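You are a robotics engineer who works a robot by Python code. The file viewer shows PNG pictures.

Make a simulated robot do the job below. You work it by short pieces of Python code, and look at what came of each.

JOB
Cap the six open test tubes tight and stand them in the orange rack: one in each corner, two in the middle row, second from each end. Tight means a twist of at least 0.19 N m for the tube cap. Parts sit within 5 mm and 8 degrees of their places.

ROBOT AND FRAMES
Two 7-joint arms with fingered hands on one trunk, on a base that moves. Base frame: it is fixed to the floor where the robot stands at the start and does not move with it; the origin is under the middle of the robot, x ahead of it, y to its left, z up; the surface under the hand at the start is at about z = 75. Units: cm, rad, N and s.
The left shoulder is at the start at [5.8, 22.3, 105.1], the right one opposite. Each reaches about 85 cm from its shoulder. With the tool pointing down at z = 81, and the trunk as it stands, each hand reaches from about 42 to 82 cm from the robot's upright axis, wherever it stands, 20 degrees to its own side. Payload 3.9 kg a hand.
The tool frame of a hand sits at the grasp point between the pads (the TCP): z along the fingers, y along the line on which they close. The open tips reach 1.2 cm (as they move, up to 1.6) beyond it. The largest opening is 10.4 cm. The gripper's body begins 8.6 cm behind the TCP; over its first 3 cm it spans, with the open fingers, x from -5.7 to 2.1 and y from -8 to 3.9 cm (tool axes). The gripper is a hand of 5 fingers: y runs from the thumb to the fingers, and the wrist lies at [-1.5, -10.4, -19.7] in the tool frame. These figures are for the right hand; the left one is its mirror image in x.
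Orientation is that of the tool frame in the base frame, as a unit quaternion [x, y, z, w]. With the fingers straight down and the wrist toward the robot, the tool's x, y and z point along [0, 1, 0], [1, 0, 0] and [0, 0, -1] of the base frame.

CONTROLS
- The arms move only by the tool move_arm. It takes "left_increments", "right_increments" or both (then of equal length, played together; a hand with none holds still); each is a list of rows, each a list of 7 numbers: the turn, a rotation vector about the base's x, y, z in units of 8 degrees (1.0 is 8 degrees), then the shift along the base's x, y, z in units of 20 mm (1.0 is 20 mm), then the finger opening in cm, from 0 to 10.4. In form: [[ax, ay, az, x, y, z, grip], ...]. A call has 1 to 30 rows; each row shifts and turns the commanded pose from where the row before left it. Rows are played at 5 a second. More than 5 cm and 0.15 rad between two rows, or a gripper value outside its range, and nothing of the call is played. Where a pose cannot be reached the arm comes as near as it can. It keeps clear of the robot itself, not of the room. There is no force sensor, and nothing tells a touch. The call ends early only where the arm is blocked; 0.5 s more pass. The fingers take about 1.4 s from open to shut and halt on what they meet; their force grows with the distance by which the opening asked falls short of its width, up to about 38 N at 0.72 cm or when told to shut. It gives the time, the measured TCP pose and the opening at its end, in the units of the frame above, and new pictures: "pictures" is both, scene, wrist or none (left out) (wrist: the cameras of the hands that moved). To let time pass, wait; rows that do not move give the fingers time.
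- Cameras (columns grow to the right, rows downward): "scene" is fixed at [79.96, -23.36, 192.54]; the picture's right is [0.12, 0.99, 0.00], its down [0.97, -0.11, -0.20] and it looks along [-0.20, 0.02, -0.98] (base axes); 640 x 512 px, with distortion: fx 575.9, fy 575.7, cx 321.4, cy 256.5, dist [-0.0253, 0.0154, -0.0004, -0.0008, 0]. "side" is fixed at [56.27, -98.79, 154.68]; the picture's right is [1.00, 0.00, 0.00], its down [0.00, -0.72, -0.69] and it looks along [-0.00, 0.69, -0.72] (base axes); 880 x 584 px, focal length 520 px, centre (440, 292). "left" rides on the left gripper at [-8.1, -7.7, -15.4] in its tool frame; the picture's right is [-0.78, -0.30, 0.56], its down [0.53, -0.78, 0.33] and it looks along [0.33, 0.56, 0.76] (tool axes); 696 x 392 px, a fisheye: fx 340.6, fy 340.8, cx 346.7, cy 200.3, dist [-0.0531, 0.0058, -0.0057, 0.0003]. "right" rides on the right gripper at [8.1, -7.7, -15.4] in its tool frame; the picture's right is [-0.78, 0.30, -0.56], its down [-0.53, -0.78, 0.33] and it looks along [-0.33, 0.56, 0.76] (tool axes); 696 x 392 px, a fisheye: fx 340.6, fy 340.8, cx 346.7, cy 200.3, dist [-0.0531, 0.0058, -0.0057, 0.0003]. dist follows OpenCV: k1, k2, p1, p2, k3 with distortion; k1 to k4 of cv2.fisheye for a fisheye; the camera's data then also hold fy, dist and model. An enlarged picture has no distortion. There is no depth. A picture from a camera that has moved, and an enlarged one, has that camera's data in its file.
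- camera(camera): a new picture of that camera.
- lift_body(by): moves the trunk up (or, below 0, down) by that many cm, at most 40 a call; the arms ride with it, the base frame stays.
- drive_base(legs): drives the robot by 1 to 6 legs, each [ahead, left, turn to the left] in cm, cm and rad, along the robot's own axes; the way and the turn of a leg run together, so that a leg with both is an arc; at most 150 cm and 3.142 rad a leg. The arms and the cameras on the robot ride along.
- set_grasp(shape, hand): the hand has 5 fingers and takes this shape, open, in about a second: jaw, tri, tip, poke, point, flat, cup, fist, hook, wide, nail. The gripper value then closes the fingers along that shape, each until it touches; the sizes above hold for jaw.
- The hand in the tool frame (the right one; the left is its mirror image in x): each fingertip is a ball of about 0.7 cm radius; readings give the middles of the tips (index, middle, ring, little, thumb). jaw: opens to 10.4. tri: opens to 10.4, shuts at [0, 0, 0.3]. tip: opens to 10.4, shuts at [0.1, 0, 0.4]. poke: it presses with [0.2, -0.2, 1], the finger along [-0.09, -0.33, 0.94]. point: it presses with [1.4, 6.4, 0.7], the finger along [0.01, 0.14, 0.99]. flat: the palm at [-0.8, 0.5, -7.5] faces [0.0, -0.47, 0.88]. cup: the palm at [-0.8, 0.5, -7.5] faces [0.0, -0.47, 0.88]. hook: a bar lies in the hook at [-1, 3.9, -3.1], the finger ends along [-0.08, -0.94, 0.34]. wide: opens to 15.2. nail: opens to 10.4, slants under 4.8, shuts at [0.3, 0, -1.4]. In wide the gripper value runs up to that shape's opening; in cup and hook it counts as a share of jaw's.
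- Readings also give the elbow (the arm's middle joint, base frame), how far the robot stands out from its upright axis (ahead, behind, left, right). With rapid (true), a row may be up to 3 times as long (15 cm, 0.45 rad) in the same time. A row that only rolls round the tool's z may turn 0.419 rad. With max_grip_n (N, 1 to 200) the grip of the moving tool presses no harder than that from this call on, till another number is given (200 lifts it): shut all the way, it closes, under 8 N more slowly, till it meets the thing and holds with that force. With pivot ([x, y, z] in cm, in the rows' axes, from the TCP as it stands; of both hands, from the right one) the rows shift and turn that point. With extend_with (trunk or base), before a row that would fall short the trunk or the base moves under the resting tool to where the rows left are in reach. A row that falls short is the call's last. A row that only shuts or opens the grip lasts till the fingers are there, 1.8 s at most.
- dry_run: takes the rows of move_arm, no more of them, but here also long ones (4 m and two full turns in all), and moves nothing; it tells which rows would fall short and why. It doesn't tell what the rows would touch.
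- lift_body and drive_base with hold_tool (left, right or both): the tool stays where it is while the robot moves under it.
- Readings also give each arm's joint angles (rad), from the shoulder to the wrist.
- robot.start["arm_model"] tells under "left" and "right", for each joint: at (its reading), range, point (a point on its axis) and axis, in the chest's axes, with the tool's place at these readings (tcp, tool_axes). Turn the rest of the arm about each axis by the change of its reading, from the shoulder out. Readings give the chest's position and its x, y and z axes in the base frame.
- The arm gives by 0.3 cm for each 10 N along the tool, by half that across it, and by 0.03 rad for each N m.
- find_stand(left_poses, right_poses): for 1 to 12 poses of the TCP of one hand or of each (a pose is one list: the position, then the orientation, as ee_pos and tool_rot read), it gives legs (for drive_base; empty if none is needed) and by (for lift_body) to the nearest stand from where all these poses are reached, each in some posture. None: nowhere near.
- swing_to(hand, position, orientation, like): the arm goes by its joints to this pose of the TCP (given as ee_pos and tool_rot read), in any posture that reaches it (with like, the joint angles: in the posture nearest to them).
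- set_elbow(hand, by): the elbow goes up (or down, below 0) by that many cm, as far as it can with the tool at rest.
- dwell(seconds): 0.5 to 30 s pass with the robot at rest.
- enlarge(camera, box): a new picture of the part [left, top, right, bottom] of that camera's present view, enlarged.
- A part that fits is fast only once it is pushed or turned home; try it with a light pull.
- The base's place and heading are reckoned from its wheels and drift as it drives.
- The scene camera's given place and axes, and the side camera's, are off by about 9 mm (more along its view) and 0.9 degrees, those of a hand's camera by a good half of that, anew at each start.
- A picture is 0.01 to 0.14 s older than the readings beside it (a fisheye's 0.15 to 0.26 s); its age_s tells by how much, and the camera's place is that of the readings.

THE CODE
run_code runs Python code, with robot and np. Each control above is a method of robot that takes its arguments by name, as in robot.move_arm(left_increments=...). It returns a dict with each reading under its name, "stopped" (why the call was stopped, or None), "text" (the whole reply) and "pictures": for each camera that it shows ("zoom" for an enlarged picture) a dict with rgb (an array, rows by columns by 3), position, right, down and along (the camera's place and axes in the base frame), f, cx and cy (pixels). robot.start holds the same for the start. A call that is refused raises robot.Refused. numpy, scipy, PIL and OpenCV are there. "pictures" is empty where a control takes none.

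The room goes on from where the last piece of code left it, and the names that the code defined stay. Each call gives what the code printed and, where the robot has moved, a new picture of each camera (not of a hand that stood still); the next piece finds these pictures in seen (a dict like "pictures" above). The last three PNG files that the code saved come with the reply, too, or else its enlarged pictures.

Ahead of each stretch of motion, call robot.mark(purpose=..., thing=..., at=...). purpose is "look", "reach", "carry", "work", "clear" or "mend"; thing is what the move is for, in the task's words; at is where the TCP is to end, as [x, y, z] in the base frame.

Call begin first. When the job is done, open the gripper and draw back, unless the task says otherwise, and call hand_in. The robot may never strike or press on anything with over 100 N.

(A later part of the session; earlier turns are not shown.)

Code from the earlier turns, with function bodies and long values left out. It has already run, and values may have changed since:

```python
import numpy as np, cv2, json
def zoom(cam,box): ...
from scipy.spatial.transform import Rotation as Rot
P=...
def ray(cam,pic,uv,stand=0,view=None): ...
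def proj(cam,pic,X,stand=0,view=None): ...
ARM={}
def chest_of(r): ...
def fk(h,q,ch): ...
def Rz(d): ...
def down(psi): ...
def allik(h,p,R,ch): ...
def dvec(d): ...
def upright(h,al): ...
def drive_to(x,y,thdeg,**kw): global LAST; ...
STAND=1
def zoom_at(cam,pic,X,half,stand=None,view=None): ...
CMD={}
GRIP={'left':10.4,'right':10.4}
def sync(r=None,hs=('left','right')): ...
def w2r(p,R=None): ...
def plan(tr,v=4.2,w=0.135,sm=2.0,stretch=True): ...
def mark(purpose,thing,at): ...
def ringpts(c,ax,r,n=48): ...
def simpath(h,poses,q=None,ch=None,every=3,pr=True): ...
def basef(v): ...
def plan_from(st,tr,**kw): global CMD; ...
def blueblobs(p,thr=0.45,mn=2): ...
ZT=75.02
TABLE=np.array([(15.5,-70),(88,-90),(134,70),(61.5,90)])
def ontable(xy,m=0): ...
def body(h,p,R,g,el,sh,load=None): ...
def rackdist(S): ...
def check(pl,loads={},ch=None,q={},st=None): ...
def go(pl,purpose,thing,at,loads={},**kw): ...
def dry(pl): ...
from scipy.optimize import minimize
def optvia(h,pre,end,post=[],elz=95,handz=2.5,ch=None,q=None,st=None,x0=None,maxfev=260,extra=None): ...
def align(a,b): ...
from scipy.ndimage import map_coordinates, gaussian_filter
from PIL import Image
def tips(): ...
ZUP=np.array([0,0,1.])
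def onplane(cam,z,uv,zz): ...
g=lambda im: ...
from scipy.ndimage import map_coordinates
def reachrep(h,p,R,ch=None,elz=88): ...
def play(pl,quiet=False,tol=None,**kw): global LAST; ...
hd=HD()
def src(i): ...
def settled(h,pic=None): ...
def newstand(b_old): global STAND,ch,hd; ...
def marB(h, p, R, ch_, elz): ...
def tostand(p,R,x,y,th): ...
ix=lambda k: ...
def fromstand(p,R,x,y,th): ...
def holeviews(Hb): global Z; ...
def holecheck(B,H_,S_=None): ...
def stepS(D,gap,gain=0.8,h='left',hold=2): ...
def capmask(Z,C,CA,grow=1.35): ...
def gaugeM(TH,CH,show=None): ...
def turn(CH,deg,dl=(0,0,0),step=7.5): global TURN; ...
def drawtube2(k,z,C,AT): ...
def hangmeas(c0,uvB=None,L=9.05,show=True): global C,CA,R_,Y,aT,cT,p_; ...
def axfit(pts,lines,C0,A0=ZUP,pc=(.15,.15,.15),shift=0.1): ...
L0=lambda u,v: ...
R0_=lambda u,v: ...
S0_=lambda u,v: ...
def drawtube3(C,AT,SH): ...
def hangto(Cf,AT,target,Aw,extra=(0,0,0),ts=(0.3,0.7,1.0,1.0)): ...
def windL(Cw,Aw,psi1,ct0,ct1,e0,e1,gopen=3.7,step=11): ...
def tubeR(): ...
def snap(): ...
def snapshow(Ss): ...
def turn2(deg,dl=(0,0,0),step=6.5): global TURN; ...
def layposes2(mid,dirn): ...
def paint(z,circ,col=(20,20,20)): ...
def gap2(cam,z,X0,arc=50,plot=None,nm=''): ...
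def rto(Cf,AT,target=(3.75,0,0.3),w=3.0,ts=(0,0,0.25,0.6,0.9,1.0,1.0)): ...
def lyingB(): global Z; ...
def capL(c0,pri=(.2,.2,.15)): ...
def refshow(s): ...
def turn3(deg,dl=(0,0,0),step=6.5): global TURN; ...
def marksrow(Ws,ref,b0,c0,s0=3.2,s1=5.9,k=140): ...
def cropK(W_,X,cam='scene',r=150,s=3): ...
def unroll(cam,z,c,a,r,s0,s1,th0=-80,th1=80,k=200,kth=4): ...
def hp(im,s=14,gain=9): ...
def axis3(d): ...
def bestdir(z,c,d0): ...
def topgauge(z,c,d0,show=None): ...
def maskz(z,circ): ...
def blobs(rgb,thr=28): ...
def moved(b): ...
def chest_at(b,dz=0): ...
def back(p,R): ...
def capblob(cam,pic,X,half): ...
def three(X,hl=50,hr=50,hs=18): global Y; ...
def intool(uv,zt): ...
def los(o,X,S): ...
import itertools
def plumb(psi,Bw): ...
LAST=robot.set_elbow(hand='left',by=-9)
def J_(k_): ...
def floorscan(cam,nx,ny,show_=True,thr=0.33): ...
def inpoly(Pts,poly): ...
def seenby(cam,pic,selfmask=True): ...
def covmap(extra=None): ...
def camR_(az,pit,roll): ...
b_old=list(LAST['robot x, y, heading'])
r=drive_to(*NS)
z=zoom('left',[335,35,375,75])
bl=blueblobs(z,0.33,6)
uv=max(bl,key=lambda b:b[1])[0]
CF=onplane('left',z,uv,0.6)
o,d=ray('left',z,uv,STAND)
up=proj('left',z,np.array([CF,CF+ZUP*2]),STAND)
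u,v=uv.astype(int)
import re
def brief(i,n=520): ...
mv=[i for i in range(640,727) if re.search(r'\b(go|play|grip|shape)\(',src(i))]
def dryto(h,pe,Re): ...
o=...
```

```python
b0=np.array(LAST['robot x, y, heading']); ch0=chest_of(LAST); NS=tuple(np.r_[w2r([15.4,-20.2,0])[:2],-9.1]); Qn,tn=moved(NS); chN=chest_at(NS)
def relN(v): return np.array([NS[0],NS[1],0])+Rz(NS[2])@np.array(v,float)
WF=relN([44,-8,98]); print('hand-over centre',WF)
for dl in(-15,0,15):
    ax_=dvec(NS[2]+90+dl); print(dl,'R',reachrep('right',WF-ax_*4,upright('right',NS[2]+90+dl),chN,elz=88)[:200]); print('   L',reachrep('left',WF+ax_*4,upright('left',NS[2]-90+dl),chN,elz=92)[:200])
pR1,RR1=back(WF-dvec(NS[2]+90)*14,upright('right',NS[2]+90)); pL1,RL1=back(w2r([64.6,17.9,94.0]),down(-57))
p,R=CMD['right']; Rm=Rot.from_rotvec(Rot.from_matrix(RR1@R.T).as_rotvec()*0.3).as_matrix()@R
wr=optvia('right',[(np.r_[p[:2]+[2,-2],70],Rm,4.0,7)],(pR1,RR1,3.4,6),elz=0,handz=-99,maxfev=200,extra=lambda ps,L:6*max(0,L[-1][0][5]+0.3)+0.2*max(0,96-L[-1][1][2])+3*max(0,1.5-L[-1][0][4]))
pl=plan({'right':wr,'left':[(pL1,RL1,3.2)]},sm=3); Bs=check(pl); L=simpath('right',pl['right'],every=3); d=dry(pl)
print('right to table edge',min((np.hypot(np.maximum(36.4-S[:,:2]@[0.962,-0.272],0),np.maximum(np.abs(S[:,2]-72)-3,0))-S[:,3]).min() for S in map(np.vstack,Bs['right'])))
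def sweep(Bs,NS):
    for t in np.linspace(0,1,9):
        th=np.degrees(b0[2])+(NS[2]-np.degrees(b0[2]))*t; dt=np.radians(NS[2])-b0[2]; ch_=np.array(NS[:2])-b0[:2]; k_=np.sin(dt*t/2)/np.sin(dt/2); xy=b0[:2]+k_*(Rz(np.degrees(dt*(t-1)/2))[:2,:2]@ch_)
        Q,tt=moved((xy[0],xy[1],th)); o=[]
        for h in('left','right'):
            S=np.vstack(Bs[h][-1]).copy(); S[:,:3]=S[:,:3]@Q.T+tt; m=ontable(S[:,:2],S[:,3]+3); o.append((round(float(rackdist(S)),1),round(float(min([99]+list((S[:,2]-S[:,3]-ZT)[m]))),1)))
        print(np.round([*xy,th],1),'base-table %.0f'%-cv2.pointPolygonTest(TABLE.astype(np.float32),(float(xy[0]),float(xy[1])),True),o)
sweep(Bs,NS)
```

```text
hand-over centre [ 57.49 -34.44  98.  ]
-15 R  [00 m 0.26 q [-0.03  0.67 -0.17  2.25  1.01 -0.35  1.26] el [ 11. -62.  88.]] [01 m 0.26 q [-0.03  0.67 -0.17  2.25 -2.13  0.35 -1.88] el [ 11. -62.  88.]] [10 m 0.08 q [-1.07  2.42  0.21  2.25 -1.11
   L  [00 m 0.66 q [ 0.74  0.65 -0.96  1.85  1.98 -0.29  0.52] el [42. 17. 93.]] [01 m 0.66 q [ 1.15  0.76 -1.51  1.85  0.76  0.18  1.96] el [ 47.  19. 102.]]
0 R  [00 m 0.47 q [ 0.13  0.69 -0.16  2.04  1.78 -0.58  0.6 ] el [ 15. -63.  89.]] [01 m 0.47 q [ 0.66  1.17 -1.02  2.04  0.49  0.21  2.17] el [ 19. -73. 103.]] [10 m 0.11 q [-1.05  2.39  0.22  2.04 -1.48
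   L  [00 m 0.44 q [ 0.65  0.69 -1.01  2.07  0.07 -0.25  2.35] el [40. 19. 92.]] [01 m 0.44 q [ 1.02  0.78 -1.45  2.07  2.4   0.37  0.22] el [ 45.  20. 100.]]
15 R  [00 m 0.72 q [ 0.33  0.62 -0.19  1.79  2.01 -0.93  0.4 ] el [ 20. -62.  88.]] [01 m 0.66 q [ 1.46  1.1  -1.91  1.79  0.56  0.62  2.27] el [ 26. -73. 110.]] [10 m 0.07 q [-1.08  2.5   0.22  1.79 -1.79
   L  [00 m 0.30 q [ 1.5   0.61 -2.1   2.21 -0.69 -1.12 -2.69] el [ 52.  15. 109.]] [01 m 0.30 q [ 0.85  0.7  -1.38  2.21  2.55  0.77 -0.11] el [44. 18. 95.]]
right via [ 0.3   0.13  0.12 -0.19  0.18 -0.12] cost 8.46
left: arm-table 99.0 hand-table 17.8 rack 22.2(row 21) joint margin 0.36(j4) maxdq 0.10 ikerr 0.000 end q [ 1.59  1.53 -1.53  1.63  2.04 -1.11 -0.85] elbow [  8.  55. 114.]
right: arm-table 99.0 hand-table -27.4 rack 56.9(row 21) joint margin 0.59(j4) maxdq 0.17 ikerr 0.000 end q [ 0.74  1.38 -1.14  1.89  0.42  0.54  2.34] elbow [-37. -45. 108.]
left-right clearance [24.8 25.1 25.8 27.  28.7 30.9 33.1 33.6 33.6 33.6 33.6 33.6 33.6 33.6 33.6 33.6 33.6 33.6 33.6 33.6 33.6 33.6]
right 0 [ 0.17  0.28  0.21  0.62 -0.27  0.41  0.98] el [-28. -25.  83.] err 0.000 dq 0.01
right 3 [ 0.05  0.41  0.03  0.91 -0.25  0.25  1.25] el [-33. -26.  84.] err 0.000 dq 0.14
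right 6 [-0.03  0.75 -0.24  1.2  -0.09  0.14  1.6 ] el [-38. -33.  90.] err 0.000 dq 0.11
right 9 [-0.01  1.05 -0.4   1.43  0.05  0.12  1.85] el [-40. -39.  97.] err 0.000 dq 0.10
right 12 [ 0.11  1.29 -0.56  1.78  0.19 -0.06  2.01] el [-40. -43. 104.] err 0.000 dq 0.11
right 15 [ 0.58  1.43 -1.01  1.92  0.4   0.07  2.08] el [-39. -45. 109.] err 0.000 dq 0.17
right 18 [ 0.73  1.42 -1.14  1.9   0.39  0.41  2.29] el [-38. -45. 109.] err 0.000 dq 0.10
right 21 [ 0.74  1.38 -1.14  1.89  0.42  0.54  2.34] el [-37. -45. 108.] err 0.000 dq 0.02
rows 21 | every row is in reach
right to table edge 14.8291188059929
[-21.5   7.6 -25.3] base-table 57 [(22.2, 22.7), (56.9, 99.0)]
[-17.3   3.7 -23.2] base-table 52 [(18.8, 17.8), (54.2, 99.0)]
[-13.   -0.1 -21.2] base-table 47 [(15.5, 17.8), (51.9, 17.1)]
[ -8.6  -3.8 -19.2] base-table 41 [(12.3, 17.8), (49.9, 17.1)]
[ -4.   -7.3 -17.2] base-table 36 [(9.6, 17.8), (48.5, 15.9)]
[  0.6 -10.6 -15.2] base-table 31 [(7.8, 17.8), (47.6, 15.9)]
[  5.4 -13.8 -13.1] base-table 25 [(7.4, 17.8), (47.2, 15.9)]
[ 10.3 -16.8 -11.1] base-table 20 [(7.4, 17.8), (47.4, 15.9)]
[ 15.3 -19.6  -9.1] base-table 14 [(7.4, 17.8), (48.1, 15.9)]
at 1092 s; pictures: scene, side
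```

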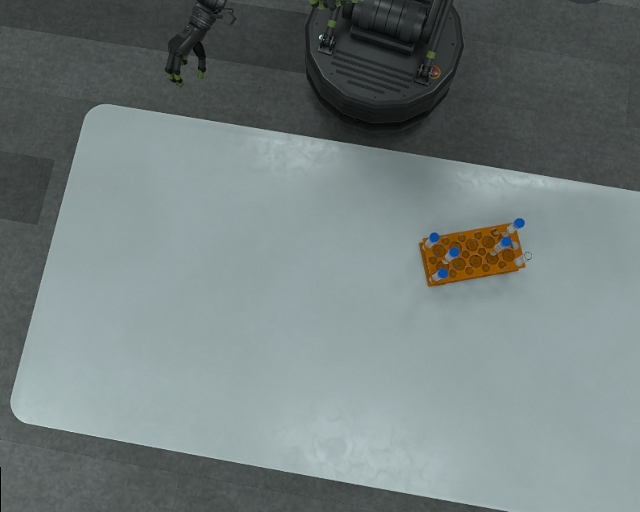

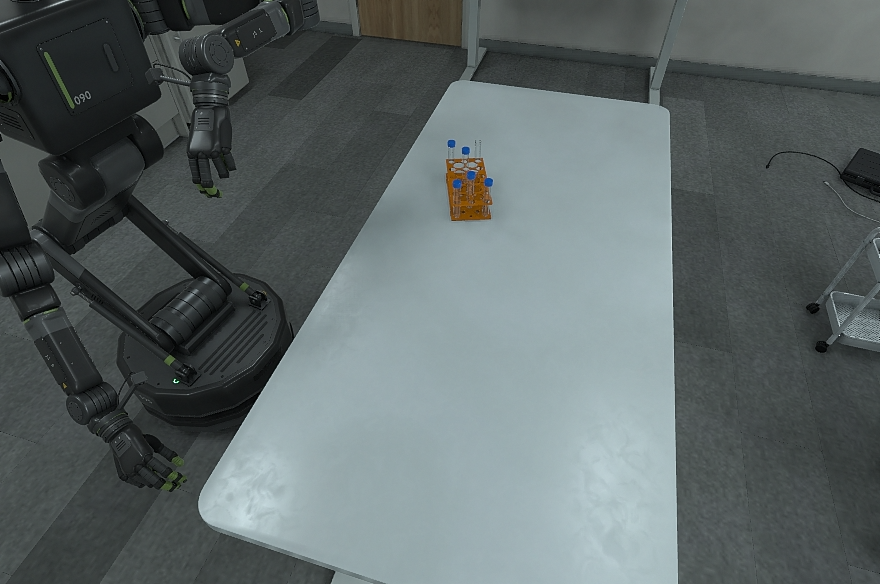

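```python
def facingR(h,a,roll):
    """tool z along a; roll 0: wrist toward the robot side, level; roll>0 is clockwise seen from behind the hand"""
    a=a/np.linalg.norm(a); x=ZUP-a*a[2]; x/=np.linalg.norm(x); x=x if h=='right' else -x; return np.c_[x,np.cross(a,x),a]@Rz(roll)
qL0=np.array([1.59,1.53,-1.53,1.63,2.04,-1.11,-0.85]); stL=(w2r([64.6,17.9,96.0]),down(-57)); qR0=np.array([0.721,0.565,-0.846,1.272,2.487,-0.991,-0.138]); stR=fk('right',qR0,chN)[:2]
def trial(h,st,q0,pe,Re,stroke):
    ps=plan_from({h:st},{h:[(pe,Re,3.0)]},v=8,w=0.25,sm=1)[h]; L=simpath(h,ps,q0,chN,pr=False); p2=[(pe,Re@Rz(r_),3.0) for r_ in np.linspace(0,stroke,7)]; L2=simpath(h,p2,L[-1][0],chN,pr=False)
    A=ARM[h]; Q=np.array([l[0] for l in L+L2]); sh=chN[0]+chN[1]@A['pt'][1]; cl=99
    for (a,b,_),l in list(zip(p2,L2))[::3]:
        S=np.vstack(body(h,a,b,3.0,l[1],sh)); m=ontable(S[:,:2],S[:,3]); cl=min(cl,rackdist(S),(S[:,2]-S[:,3]-ZT)[m].min())
    return [max(l[2] for l in L+L2),np.minimum(Q-A['lo'],A['hi']-Q).min(),Q[:,5].max(),cl,L[-1][1][2]]
out=[]
for x,y,z,dl,inc in itertools.product((50,57),(-8,2),(96,101),(-12,0,12),(0,20)):
    c_=relN([x,y,z]); a=dvec(NS[2]+90+dl)*np.cos(np.radians(inc))+ZUP*np.sin(np.radians(inc)); best={}
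    for h,sg,st,q0,rolls in(('left',1,stL,qL0,(-90,-60)),('right',-1,stR,qR0,(-30,0))):
        rs=[(r_,trial(h,st,q0,c_+a*4*sg,facingR(h,-a*sg,r_),100)) for r_ in rolls]
        sc=lambda t:-30*t[0]+min(t[1],0.4)*2+min(-t[2],0.7)*2+min(t[3],6)*0.15
        r_,t=max(rs,key=lambda v:sc(v[1])); best[h]=(sc(t),r_,*t[1:])
    out.append((best['left'][0]+best['right'][0],x,y,z,dl,inc,*best['left'][1:],*best['right'][1:]))
out.sort(reverse=True)
for o in out[:16]: print(np.round(o,1))
```

```text
[  4.9  50.   -8.  101.   12.   20.  -90.    0.1  -0.7  18.3 120.3   0.    0.1  -0.7   9.6  91.5]
[  4.9  57.   -8.  101.   12.   20.  -90.    0.2  -0.5  17.6 118.2   0.    0.1  -0.8  10.8  92.7]
[  4.8  57.    2.   96.   12.   20.  -90.    0.4  -0.3  10.3 115.5   0.    0.2  -0.7   5.9  89.8]
[  4.7  57.    2.  101.   12.   20.  -90.    0.5  -0.3  15.2 117.8 -30.    0.2  -0.6   6.2  88.9]
[  4.6  57.   -8.   96.   12.   20.  -90.    0.1  -0.5  13.1 115.5   0.    0.1  -0.9   5.9  91.3]
[  4.3  50.    2.   96.   12.   20.  -90.    0.2  -0.4  10.7 115.4   0.    0.1  -0.5   5.8  87.6]
[  4.3  50.   -8.   96.   12.   20.  -90.    0.1  -0.4  13.8 118.1   0.    0.1  -0.7   5.9  89.8]
[  4.2  50.    2.  101.   12.   20.  -90.    0.3  -0.4  15.5 117.6   0.    0.1  -0.4   7.5  89.3]
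[  4.1  57.    2.  101.   12.    0.  -90.    0.2  -0.1   7.  115.  -30.    0.4  -0.5  10.2  92.1]
[  4.1  50.   -8.   96.    0.   20.  -90.    0.4  -0.3  12.2 115.3   0.    0.1  -0.4   5.9  87.9]
[  4.1  57.   -8.   96.    0.   20.  -90.    0.7  -0.1  12.1 115.    0.    0.1  -0.6   5.9  88.8]
[  4.1  50.   -8.  101.    0.   20.  -90.    0.4  -0.3  16.6 118.    0.    0.1  -0.4   7.8  89.7]
[  4.   57.   -8.  101.    0.   20.  -90.    0.6  -0.2  16.7 117.6   0.    0.1  -0.5   8.6  90.4]
[  3.8  57.   -8.  101.  -12.   20.  -90.    0.6  -0.4  11.7 117.1   0.    0.1  -0.1   6.2  88. ]
[  3.7  57.   -8.   96.  -12.   20.  -90.    0.7  -0.4   9.5 114.5   0.    0.1  -0.2   4.4  86.2]
[  3.6  57.    2.  101.    0.   20.  -90.    0.7  -0.2  15.  117.4   0.    0.1  -0.3   6.8  88.6]
at 1092 s; pictures: none, as the robot has not moved
```

```python
WF=relN([52,-8,100]); aF=dvec(NS[2]+102)*np.cos(np.radians(20))+ZUP*np.sin(np.radians(20))
pR1,RR1=back(WF-aF*4-dvec(NS[2]+102)*8,facingR('right',aF,0)); p,R=CMD['right']
pOld,ROld=st; Rm=Rot.from_rotvec(Rot.from_matrix(R@ROld.T).as_rotvec()*0.6).as_matrix()@ROld; v1=np.r_[(pOld[:2]+p[:2])/2+[1,-12],76]
wr=optvia('right',[(v1,Rm,4.0,8)],(pR1,RR1,3.4,6),elz=0,handz=-99,maxfev=250,x0=np.array([-0.3,0,0.3,0,0.3,0]),extra=lambda ps,L:6*max(0,L[-1][0][5]+0.5)+0.3*max(0,92-L[-1][1][2])+3*max(0,1.2-L[-1][0][4]))
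pl=plan({'right':wr,'left':[(pL1,RL1,3.2)]},sm=3); Bs=check(pl); L=simpath('right',pl['right'],every=4); d=dry(pl)
te=min((np.hypot(np.maximum(36.4-S[:,:2]@[0.962,-0.272],0),np.maximum(np.abs(S[:,2]-72)-3,0))-S[:,3]).min() for S in map(np.vstack,Bs['right'])); print('right to table edge',te)
assert te>6 and L[-1][0][5]<-0.3 and max(l[3] for l in L[1:])<0.35 and L[-1][1][2]>88
go(pl,'mend','test tube',pL1); print(LAST['right_joint angles'],LAST['right_elbow'],LAST['left_elbow'])
Bs=check({'right':[(*CMD['right'],3.4)]*2}); sweep(Bs,NS); assert LAST['right_elbow'][2]>87 and LAST['stopped'] is None
b_old=list(LAST['robot x, y, heading']); mark('mend','test tube',[64.6,17.9,94]); r=drive_to(*NS); print(r['stopped'],r['robot x, y, heading']); newstand(b_old); sync()
def recal():
    picL=robot.camera(camera='left')['pictures']['left']; E=[]
    for k,X in CAPW.items():
        try: z,uv,a=capblob('left',picL,X,30); E.append((X,onplane('left',z,uv,85.03)-X))
        except Exception as e: print(k,'unseen')
    print([e[1][:2].round(2) for e in E]); return E
CAPW={'a':np.array([59.02,0.34,85.04]),'b':np.array([66.17,1.0,85.03]),'c':np.array([62.31,3.76,85.03]),'d':np.array([61.35,14.19,85.02]),'e':np.array([57.88,17.35,85.04])}
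E=recal()
```

```text
right via [-0.1   0.04  0.33  0.04  0.35 -0.09] cost 24.66
left: arm-table 99.0 hand-table 17.8 rack 22.2(row 24) joint margin 0.36(j4) maxdq 0.08 ikerr 0.000 end q [ 1.59  1.53 -1.53  1.63  2.04 -1.11 -0.85] elbow [  8.  55. 114.]
right: arm-table 99.0 hand-table -27.4 rack 49.7(row 24) joint margin 0.08(j7) maxdq 0.73 ikerr 0.329 end q [ 1.31  0.45 -2.35  0.15  1.08  1.74  2.91] elbow [ -9. -37. 103.]
left-right clearance [24.8 25.  25.5 26.5 27.8 29.5 31.4 33.4 33.6 33.6 33.6 33.6 33.6 33.6 33.6 33.6 33.6 33.6 33.6 33.6 33.6 33.6 33.6 33.6 33.6]
right 0 [ 0.17  0.28  0.21  0.62 -0.27  0.41  0.98] el [-28. -25.  83.] err 0.000 dq 0.01
right 4 [ 0.25  0.52 -0.29  0.84 -0.25  0.16  1.45] el [-29. -31.  86.] err 0.000 dq 0.22
right 8 [ 0.89  0.65 -1.25  0.57 -0.17  0.37  2.15] el [-18. -39.  96.] err 0.000 dq 0.19
right 12 [ 1.18  0.46 -1.48  0.17 -0.23  0.69  2.52] el [ -9. -37. 101.] err 0.203 dq 0.07
right 16 [ 1.27  0.46 -1.66  0.15 -0.04  1.2   2.84] el [ -8. -37. 103.] err 0.184 dq 0.08
right 20 [ 1.31  0.45 -2.35  0.15  0.9   1.55  2.91] el [ -9. -37. 103.] err 0.227 dq 0.08
right 24 [ 1.31  0.45 -2.35  0.15  1.08  1.74  2.91] el [ -9. -37. 103.] err 0.329 dq 0.01
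rows 24 | right hand would fall short: row 10, 11 (row 10: the arm is stretched; short by 3.7 cm and 0.07 rad; another posture of the arm reaches the last pose; with extend_with the robot looks for a place from which the rows are in reach)
right to table edge -1.4
Traceback (most recent call last):
  File "code798", line 7, in <module>
    assert te>6 and L[-1][0][5]<-0.3 and max(l[3] for l in L[1:])<0.35 and L[-1][1][2]>88
           ^^^^^^^^^^^^^^^^^^^^^^^^^^^^^^^^^^^^^^^^^^^^^^^^^^^^^^^^^^^^^^^^^^^^^^^^^^^^^^
AssertionError
at 1092 s; pictures: scene, side
```

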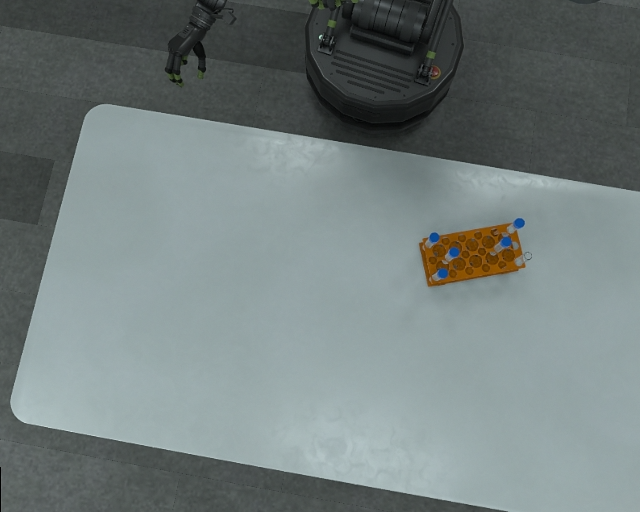

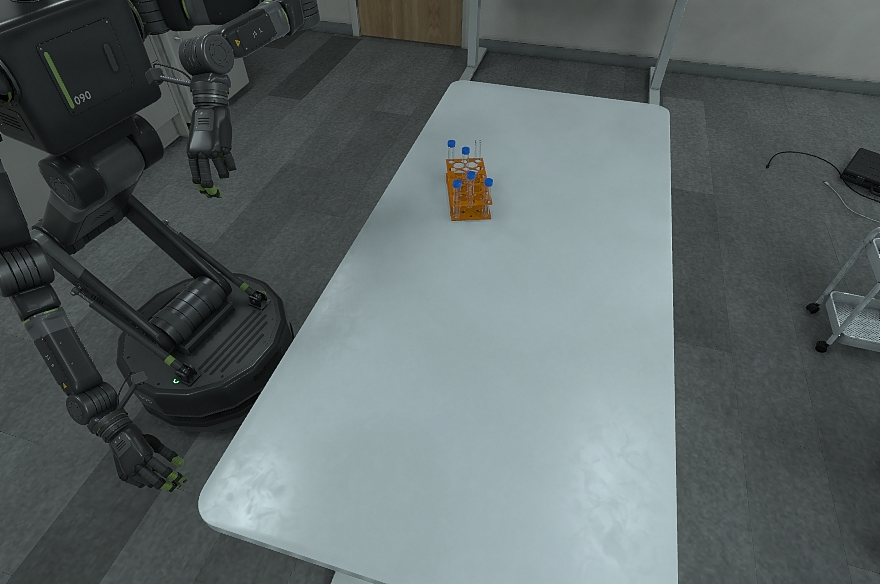

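```python
def ikq(h,p,R,elz,ch=None,fam=0):
    Q,mar,el=allik(h,p,R,chest_of(LAST) if ch is None else ch); sc=np.where(mar[0,fam]>0.15,np.abs(el[:,2]-elz)-2*np.minimum(mar[0,fam],0.5),999); k=sc.argmin(); return Q[0,fam,k]
def jposes(h,qs,pe,Re,g1,n=None,ch=None):
    """tool poses along a smooth joint path through qs, ending exactly at pe,Re"""
    ch=chest_of(LAST) if ch is None else ch; qs=np.array([LAST[h+'_joint angles']]+list(qs),float); s=np.r_[0,np.cumsum(np.abs(np.diff(qs,axis=0)).max(1)+0.2)]; s/=s[-1]
    from scipy.interpolate import PchipInterpolator; f=PchipInterpolator(s,qs); p0,R0=fk(h,qs[0],ch)[:2]; p1,R1=fk(h,qs[-1],ch)[:2]
    e0=np.r_[CMD[h][0]-p0,Rot.from_matrix(CMD[h][1]@R0.T).as_rotvec()]; e1=np.r_[pe-p1,Rot.from_matrix(Re@R1.T).as_rotvec()]
    for n_ in range(n or 8,90):
        t=np.linspace(0,1,n_+1); t=0.35*t+0.65*(3*t**2-2*t**3); o=[]
        for t_ in t:
            p_,R_=fk(h,f(t_),ch)[:2]; e=e0*(1-t_)+e1*t_; o.append((p_+e[:3],Rot.from_rotvec(e[3:]).as_matrix()@R_,GRIP[h]+(g1-GRIP[h])*t_))
        if max(np.linalg.norm(a[0]-b[0]) for a,b in zip(o,o[1:]))<4.7 and max(np.linalg.norm(Rot.from_matrix(a[1]@b[1].T).as_rotvec()) for a,b in zip(o,o[1:]))<0.143: return o
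def padto(pl):
    n=max(len(v) for v in pl.values()); return {h:v+[v[-1]]*(n-len(v)) for h,v in pl.items()}
def edgeclear(Bs,h): return min((np.hypot(np.maximum(36.4-S[:,:2]@[0.962,-0.272],0),np.maximum(np.abs(S[:,2]-72)-3,0))-S[:,3]).min() for S in map(np.vstack,Bs[h]))
qT=ikq('right',pR1,RR1,94); print(qT); qv=np.array([0.05,0.62,-0.1,1.45,0.45,-0.25,0.95])
pl=padto({'right':jposes('right',[qv,qT],pR1,RR1,3.4),'left':plan({'left':[(pL1,RL1,3.2,16)]},sm=3)['left']}); Bs=check(pl); L=simpath('right',pl['right'],every=4); d=dry(pl); te=edgeclear(Bs,'right'); print('right to table edge',te)
assert te>6 and L[-1][0][5]<-0.3 and max(l[3] for l in L[1:])<0.35 and L[-1][1][2]>88
go(pl,'mend','test tube',pL1); print(LAST['right_joint angles'],LAST['right_elbow'],LAST['left_elbow'])
Bs=check({'right':[(*CMD['right'],3.4)]*2}); sweep(Bs,NS); assert LAST['right_elbow'][2]>87 and LAST['stopped'] is None
b_old=list(LAST['robot x, y, heading']); mark('mend','test tube',[64.6,17.9,94]); r=drive_to(*NS); print(r['stopped'],r['robot x, y, heading']); newstand(b_old); sync()
def recal():
    picL=robot.camera(camera='left')['pictures']['left']; E=[]
    for k,X in CAPW.items():
        try: z,uv,a=capblob('left',picL,X,30); E.append((X,onplane('left',z,uv,85.03)-X))
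        except Exception as e: print(k,'unseen')
    print([e[1][:2].round(2) for e in E]); return E
CAPW={'a':np.array([59.02,0.34,85.04]),'b':np.array([66.17,1.0,85.03]),'c':np.array([62.31,3.76,85.03]),'d':np.array([61.35,14.19,85.02]),'e':np.array([57.88,17.35,85.04])}
E=recal()
```

```text
[ 0.6   0.67 -0.46  1.25  2.69 -1.    0.02]
left: arm-table 99.0 hand-table 17.8 rack 22.2(row 19) joint margin 0.36(j4) maxdq 0.10 ikerr 0.000 end q [ 1.59  1.53 -1.53  1.63  2.04 -1.11 -0.85] elbow [  8.  55. 114.]
right: arm-table 99.0 hand-table -27.4 rack 47.0(row 22) joint margin 0.15(j3) maxdq 0.79 ikerr 0.000 end q [ 1.51  0.85 -2.19  1.25  0.97  1.2   2.37] elbow [-18. -45. 110.]
left-right clearance [24.8 25.2 26.2 28.  30.2 32.6 33.6 33.6 33.6 33.6 33.6 33.6 33.6 33.6 33.6 33.6 33.6 33.6 33.6 33.6 33.6 33.6 33.6 33.6 33.6 33.6 33.6 33.6]
right 0 [ 0.17  0.28  0.21  0.62 -0.27  0.41  0.98] el [-28. -25.  83.] err 0.000 dq 0.01
right 4 [ 0.11  0.39  0.15  0.97 -0.25  0.18  1.12] el [-31. -27.  84.] err 0.000 dq 0.11
right 8 [ 0.06  0.65 -0.13  1.4  -0.03 -0.15  1.37] el [-35. -32.  88.] err 0.000 dq 0.08
right 12 [ 0.2   0.87 -0.6   1.45  0.51 -0.26  1.54] el [-35. -38.  92.] err 0.000 dq 0.17
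right 16 [ 1.24  0.93 -2.19  1.43  1.15  0.27  1.86] el [-22. -45. 105.] err 0.000 dq 0.40
right 20 [ 1.45  0.82 -2.41  1.37  0.9   0.76  2.32] el [-18. -44. 108.] err 0.000 dq 0.11
right 24 [ 1.49  0.83 -2.28  1.29  0.91  1.08  2.37] el [-18. -44. 109.] err 0.000 dq 0.06
right 27 [ 1.51  0.85 -2.19  1.25  0.97  1.2   2.37] el [-18. -45. 110.] err 0.000 dq 0.03
rows 27 | every row is in reach
right to table edge 8.955948177830416
Traceback (most recent call last):
  File "code799", line 18, in <module>
    assert te>6 and L[-1][0][5]<-0.3 and max(l[3] for l in L[1:])<0.35 and L[-1][1][2]>88
           ^^^^^^^^^^^^^^^^^^^^^^^^^^^^^^^^^^^^^^^^^^^^^^^^^^^^^^^^^^^^^^^^^^^^^^^^^^^^^^
AssertionError
at 1092 s; pictures: scene, side
```

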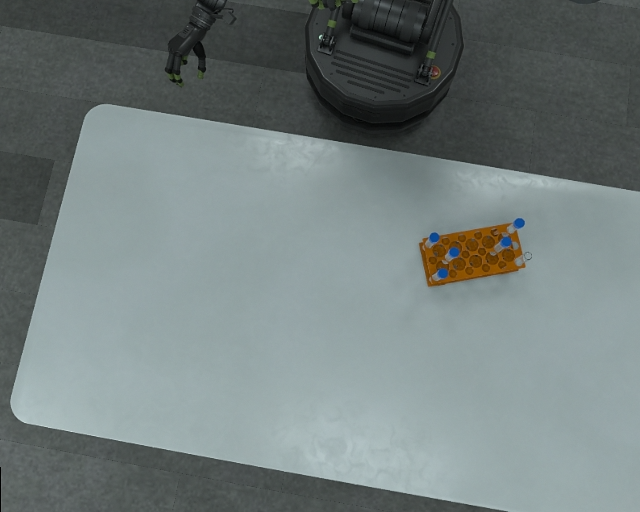

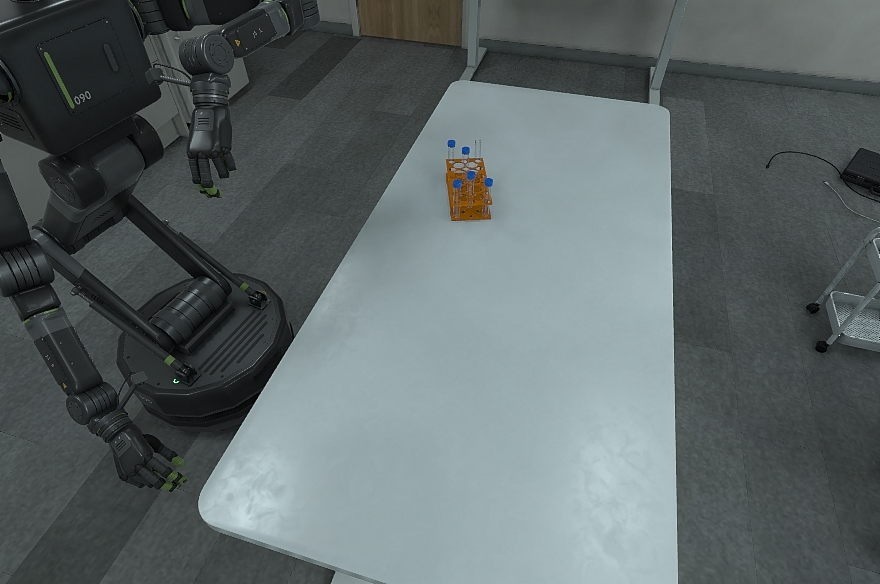

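```python
def findpath(h,pe,Re,qT,g1,qv0,extra=None,tries=60,sig=0.3,seed=0):
    rng=np.random.default_rng(seed); A=ARM[h]; best=(1e9,); qv=np.array(qv0,float)
    for i in range(tries):
        v=np.clip(qv+(rng.normal(size=qv.shape)*sig*(1-0.7*i/tries) if i else 0),A['lo']+0.2,A['hi']-0.2); ps=jposes(h,list(np.atleast_2d(v))+[qT],pe,Re,g1,n=14)
        if ps is None: continue
        L=simpath(h,ps,pr=False); Q=np.array([l[0] for l in L])
        c=0.05*len(ps)+100*max(l[2] for l in L)+10*max(0,np.abs(np.diff(Q,axis=0)).max()-0.2)+10*max(0,0.2-np.minimum(Q-A['lo'],A['hi']-Q).min())+1.5*np.linalg.norm(Q[-1]-qT)
        if extra: c+=extra(ps,L)
        if c<best[0]: best=(c,ps,L,v); qv=v
    print(h,'cost %.2f rows %d via'%(best[0],len(best[1])),best[3],'end',best[2][-1][0],best[2][-1][1]); return best[1],best[2]
def sph(h,ps,L,ev=2):
    ch=chest_of(LAST); sh=ch[0]+ch[1]@ARM[h]['pt'][1]; return [np.vstack(body(h,*p_,l[1],sh)) for p_,l in list(zip(ps,L))[::ev]]
ec=lambda S:(np.hypot(np.maximum(36.4-S[:,:2]@[0.962,-0.272],0),np.maximum(np.abs(S[:,2]-72)-3,0))-S[:,3]).min()
ps,L=findpath('right',pR1,RR1,qT,3.4,[0.1,0.65,-0.1,1.45,0.7,-0.85,0.9],extra=lambda ps,L:0.4*max(0,11-min(ec(S) for S in sph('right',ps,L))),tries=90)
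pl=padto({'right':ps,'left':plan({'left':[(pL1,RL1,3.2,16)]},sm=3)['left']}); Bs=check(pl); L=simpath('right',pl['right'],every=4); d=dry(pl); te=edgeclear(Bs,'right'); print('right to table edge',te)
assert te>6 and L[-1][0][5]<-0.3 and max(l[3] for l in L[1:])<0.35 and L[-1][1][2]>88
go(pl,'mend','test tube',pL1); print(LAST['right_joint angles'],LAST['right_elbow'],LAST['left_elbow'])
Bs=check({'right':[(*CMD['right'],3.4)]*2}); sweep(Bs,NS); assert LAST['right_elbow'][2]>87 and LAST['stopped'] is None
b_old=list(LAST['robot x, y, heading']); mark('mend','test tube',[64.6,17.9,94]); r=drive_to(*NS); print(r['stopped'],r['robot x, y, heading']); newstand(b_old); sync()
def recal():
    picL=robot.camera(camera='left')['pictures']['left']; E=[]
    for k,X in CAPW.items():
        try: z,uv,a=capblob('left',picL,X,30); E.append((X,onplane('left',z,uv,85.03)-X))
        except Exception as e: print(k,'unseen')
    print([e[1][:2].round(2) for e in E]); return E
CAPW={'a':np.array([59.02,0.34,85.04]),'b':np.array([66.17,1.0,85.03]),'c':np.array([62.31,3.76,85.03]),'d':np.array([61.35,14.19,85.02]),'e':np.array([57.88,17.35,85.04])}
E=recal()
```

```text
right cost 1.66 rows 29 via [ 0.11  0.98 -0.48  1.76  0.85 -0.88  0.55] end [ 0.58  0.63 -0.39  1.25  2.61 -1.02  0.06] [-22.97 -37.05  91.43]
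left: arm-table 99.0 hand-table 17.8 rack 22.2(row 19) joint margin 0.36(j4) maxdq 0.10 ikerr 0.000 end q [ 1.59  1.53 -1.53  1.63  2.04 -1.11 -0.85] elbow [  8.  55. 114.]
right: arm-table 99.0 hand-table -27.4 rack 49.3(row 26) joint margin 0.25(j5) maxdq 0.17 ikerr 0.000 end q [ 0.58  0.63 -0.39  1.25  2.61 -1.02  0.06] elbow [-23. -37.  91.]
left-right clearance [24.8 25.2 26.2 28.  30.2 32.6 33.6 33.6 33.6 33.6 33.6 33.6 33.6 33.6 33.6 33.6 33.6 33.6 33.6 33.6 33.6 33.6 33.6 33.6 33.6 33.6 33.6 33.6 33.6]
right 0 [ 0.17  0.28  0.21  0.62 -0.27  0.41  0.98] el [-28. -25.  83.] err 0.000 dq 0.01
right 4 [ 0.14  0.49  0.03  0.97 -0.3   0.05  1.11] el [-31. -29.  85.] err 0.000 dq 0.12
right 8 [ 0.23  0.95 -0.58  1.46  0.16 -0.45  1.13] el [-35. -39.  95.] err 0.000 dq 0.16
right 12 [ 0.38  1.14 -0.9   1.75  0.82 -0.71  0.78] el [-35. -43. 100.] err 0.000 dq 0.16
right 16 [ 0.43  1.13 -0.9   1.74  1.5  -0.72  0.42] el [-35. -43. 100.] err 0.000 dq 0.17
right 20 [ 0.44  1.02 -0.7   1.64  2.08 -0.86  0.15] el [-33. -42.  97.] err 0.000 dq 0.12
right 24 [ 0.5   0.81 -0.51  1.44  2.43 -0.98  0.07] el [-28. -39.  93.] err 0.000 dq 0.07
right 28 [ 0.58  0.63 -0.39  1.25  2.61 -1.02  0.06] el [-23. -37.  91.] err 0.000 dq 0.04
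rows 28 | every row is in reach
right to table edge 11.275657024258246
rows 28 | every row is in reach
right t=1098.3 pos [ 19.45 -33.34  98.44] err [ 0.02 -0.11 -0.19] rot err [-0. -0. -0.] grip 3.42
left t=1098.3 pos [36.2  30.36 94.1 ] err [-0.24 -0.04  0.1 ] rot err [-0.  0. -0.] grip 3.34
[0.546, 0.565, -0.262, 1.248, 2.466, -1.068, 0.136] [-22.32, -35.49, 89.86] [7.75, 54.77, 113.75]
right: arm-table 99.0 hand-table 9.9 rack 49.7(row 0) joint margin 0.39(j5) maxdq 0.00 ikerr 0.000 end q [ 0.55  0.57 -0.26  1.25  2.47 -1.07  0.14] elbow [-22. -35.  90.]
left-right clearance [33.6 33.6]
[-21.5   7.6 -25.3] base-table 57 [(22.2, 22.7), (49.7, 14.9)]
[-17.3   3.7 -23.2] base-table 52 [(18.8, 17.8), (47.6, 11.7)]
[-13.   -0.1 -21.2] base-table 47 [(15.5, 17.8), (45.9, 9.9)]
[ -8.6  -3.8 -19.2] base-table 41 [(12.3, 17.8), (44.8, 9.9)]
[ -4.   -7.3 -17.2] base-table 36 [(9.6, 17.8), (44.2, 9.9)]
[  0.6 -10.6 -15.2] base-table 31 [(7.8, 17.8), (44.2, 9.7)]
[  5.4 -13.8 -13.1] base-table 25 [(7.4, 17.8), (44.8, 8.2)]
[ 10.3 -16.8 -11.1] base-table 20 [(7.4, 17.8), (46.0, 8.2)]
[ 15.3 -19.6  -9.1] base-table 14 [(7.4, 17.8), (47.3, 8.2)]
None [15.12, -20.13, -0.149]
left cmd-read [ 0.3  -0.23 -0.16]
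right cmd-read [-0.   -0.38  0.15]
[array([-0.12, -0.7 ]), array([-0.14, -0.68]), array([-0.13, -0.69]), array([-0.15, -0.7 ]), array([-0.14, -0.7 ])]
at 1101 s; pictures: scene, right, left, side, 4298_zoom.png, 4299_zoom.png, 4300_zoom.png
```

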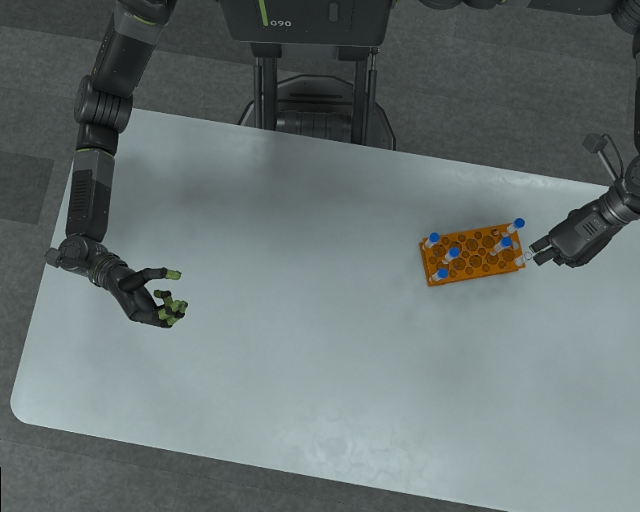

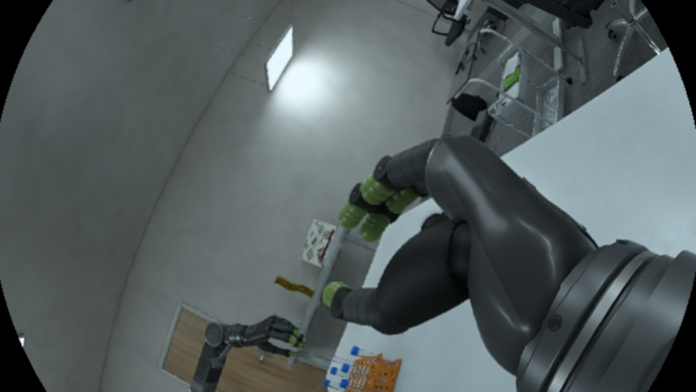

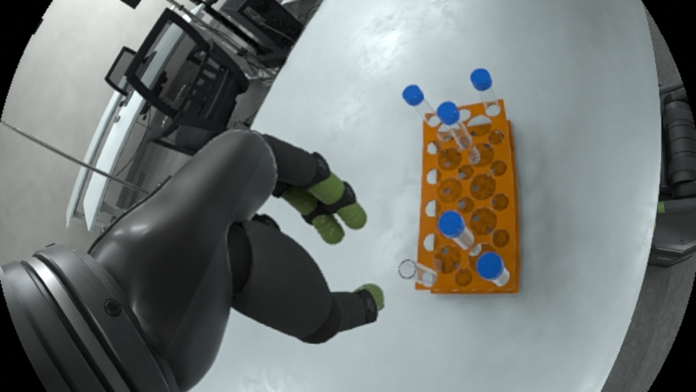

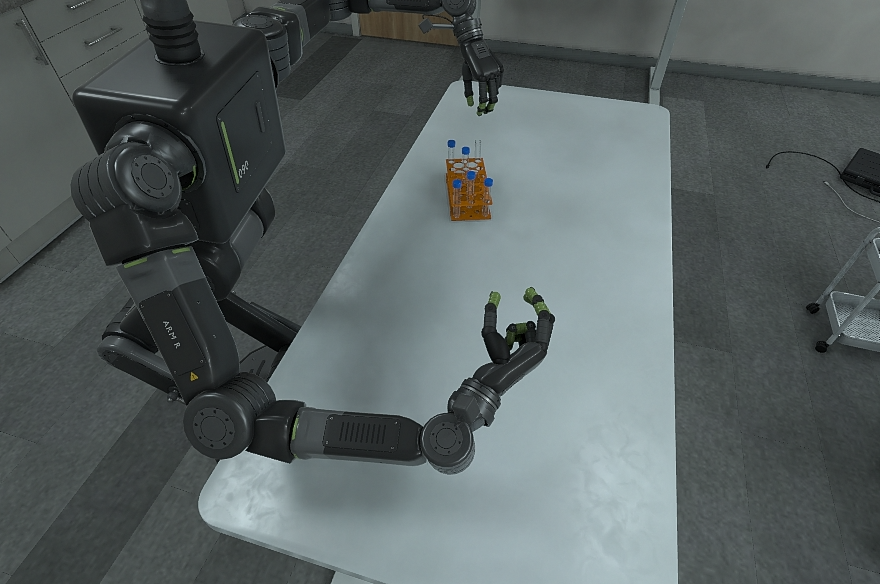

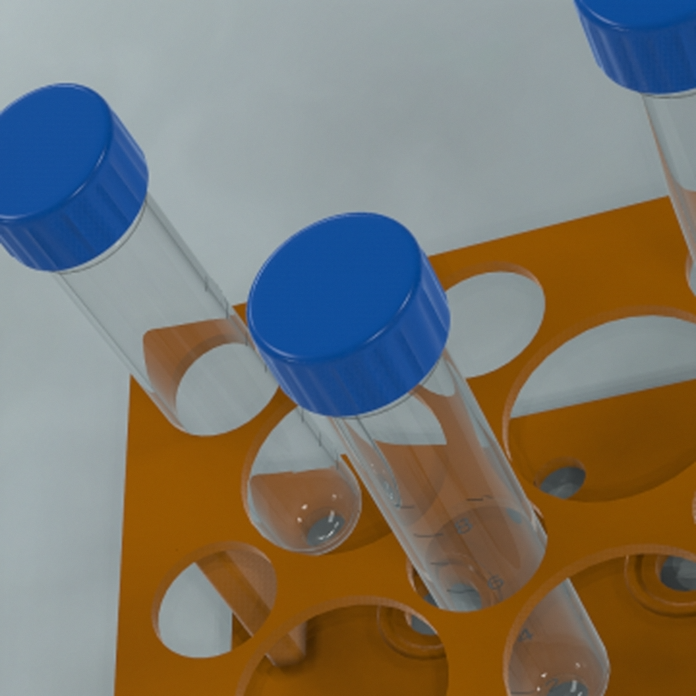

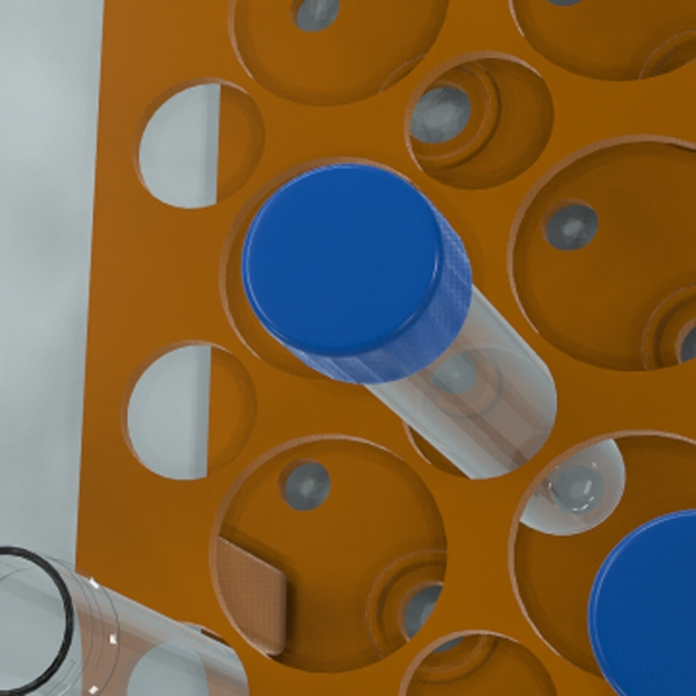

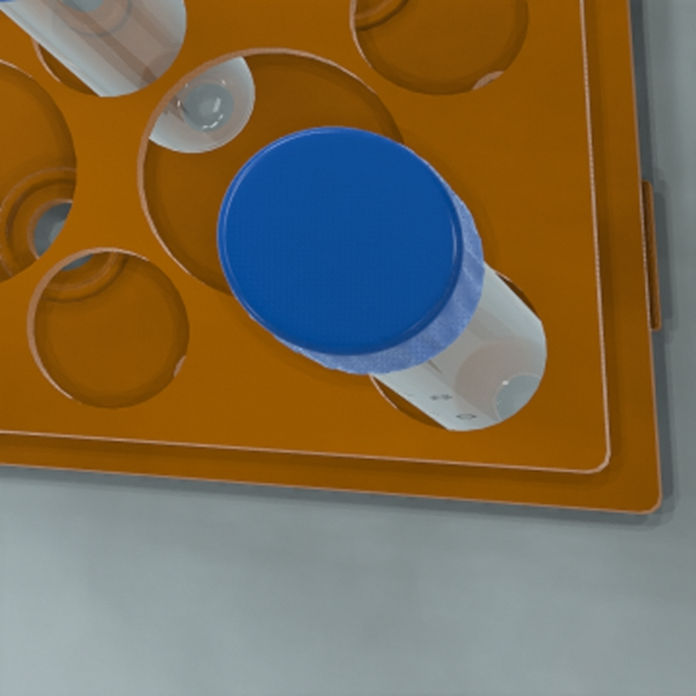

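```python
P['stand%d'%STAND][:2]-=np.mean([e[1][:2] for e in E],0)
def ringfit(cam,z,M,A,rng=30,r=0.705):
    G=z['rgb'].astype(float).mean(-1); Hp=np.clip((gaussian_filter(G,1.2)-gaussian_filter(G,7))/(gaussian_filter(G,7)+15),-0.35,0.1); q=proj(cam,z,ringpts(M,A,r,90),STAND); c0=q.mean(0)
    f=lambda x:map_coordinates(Hp,((q-c0)*x[2]+c0+x[:2])[:,::-1].T,order=1,cval=0).mean()
    x=min(([a,b,1.0] for a in np.arange(-rng,rng+1,2.) for b in np.arange(-rng,rng+1,2.)),key=lambda x:f(np.array(x))); s=minimize(f,x,method='Nelder-Mead',options=dict(initial_simplex=np.vstack([x,np.array(x)+np.diag([1,1,0.02])]),xatol=0.005))
    im=g(z['rgb']).copy()
    for u_ in ((q-c0)*s.x[2]+c0+s.x[:2])[::3]: cv2.circle(im,tuple(np.round(u_).astype(int)),1,(255,0,0),-1)
    print('ring shift',s.x.round(2),'score %.2f'%s.fun); return proj(cam,z,M,STAND)[0]+s.x[:2],s.fun,im
def mouthL(Mw,Aw,hl=45):
    p_,R_=settled('left'); z=zoom_at('left',robot.camera(camera='left')['pictures']['left'],Mw,hl); uv,sc,im=ringfit('left',z,Mw,Aw,rng=40); X=onplane('left',z,uv,Mw[2]); return R_.T@(X-p_),X,sc,im
Mf=np.array([64.57,17.94,85.19]); Af=np.array([np.radians(-2.3),np.radians(0.5),1]); Af/=np.linalg.norm(Af)
mt,X,sc,im0=mouthL(Mf,Af); print(X); assert sc<-0.08 and np.linalg.norm(X-Mf)<0.4
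MT=np.array([-0.03,0.0,-0.45]); Rg_=align(ZUP,Af)@down(-57); pg_=w2r(X)-Rg_@MT; e_=CMD['left'][0]-w2r(settled('left')[0]); print('cmd-settled',e_); pg_=pg_+e_*0.5
pl=plan({'left':[(pg_+Af*3.0,Rg_,3.0,4),(pg_,Rg_,2.7,3)]},sm=1.3); go(pl,'mend','test tube',pg_); tips()
mt,X,sc,im1=mouthL(Mf,Af); print('mouth in tool',mt); Image.fromarray(np.hstack([im0,im1])).save('b.png'); assert sc<-0.06 and np.linalg.norm(mt-MT)<0.4
p,R=CMD['left']; q=p+R@(mt-MT)*0.85; play({'left':[(p,R,2.7),(q,R,2.4),(q,R,2.1),(q,R,0.0)]},max_grip_n=8); tips()
three(Mf-ZUP*3,hl=60,hr=24,hs=22)
```

```text
ring shift [0.28 1.14 1.03] score -0.34
[64.56 17.95 85.19]
cmd-settled [ 0.13 -0.1  -0.12]
rows 9 | every row is in reach
left t=1103.6 pos [64.41 17.77 84.67] err [-0.12  0.05 -0.01] rot err [-0.  0. -0.] grip 2.82
left w 2.82 [[-0.96, 2.2, 0.38], [0.9, 2.06, 0.41], [-0.02, -2.21, 0.26]]
right w 3.42 [[0.88, 2.33, 0.41], [-0.82, 2.36, 0.48], [0.02, -2.47, 0.25]]
ring shift [ 1.68 27.25  1.02] score -0.35
mouth in tool [ 0.   -0.07 -0.41]
left t=1105.8 pos [64.38 17.75 84.64] err [-0.14 -0.03 -0.  ] rot err [-0.  0. -0.] grip 0.83
left w 0.83 [[-0.77, 1.08, 0.44], [0.78, 1.11, 0.32], [-0.05, -1.27, 0.28]]
right w 3.42 [[0.88, 2.33, 0.41], [-0.82, 2.36, 0.48], [0.02, -2.47, 0.25]]
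at 1106 s; pictures: scene, left, side, b.png, a.png
```

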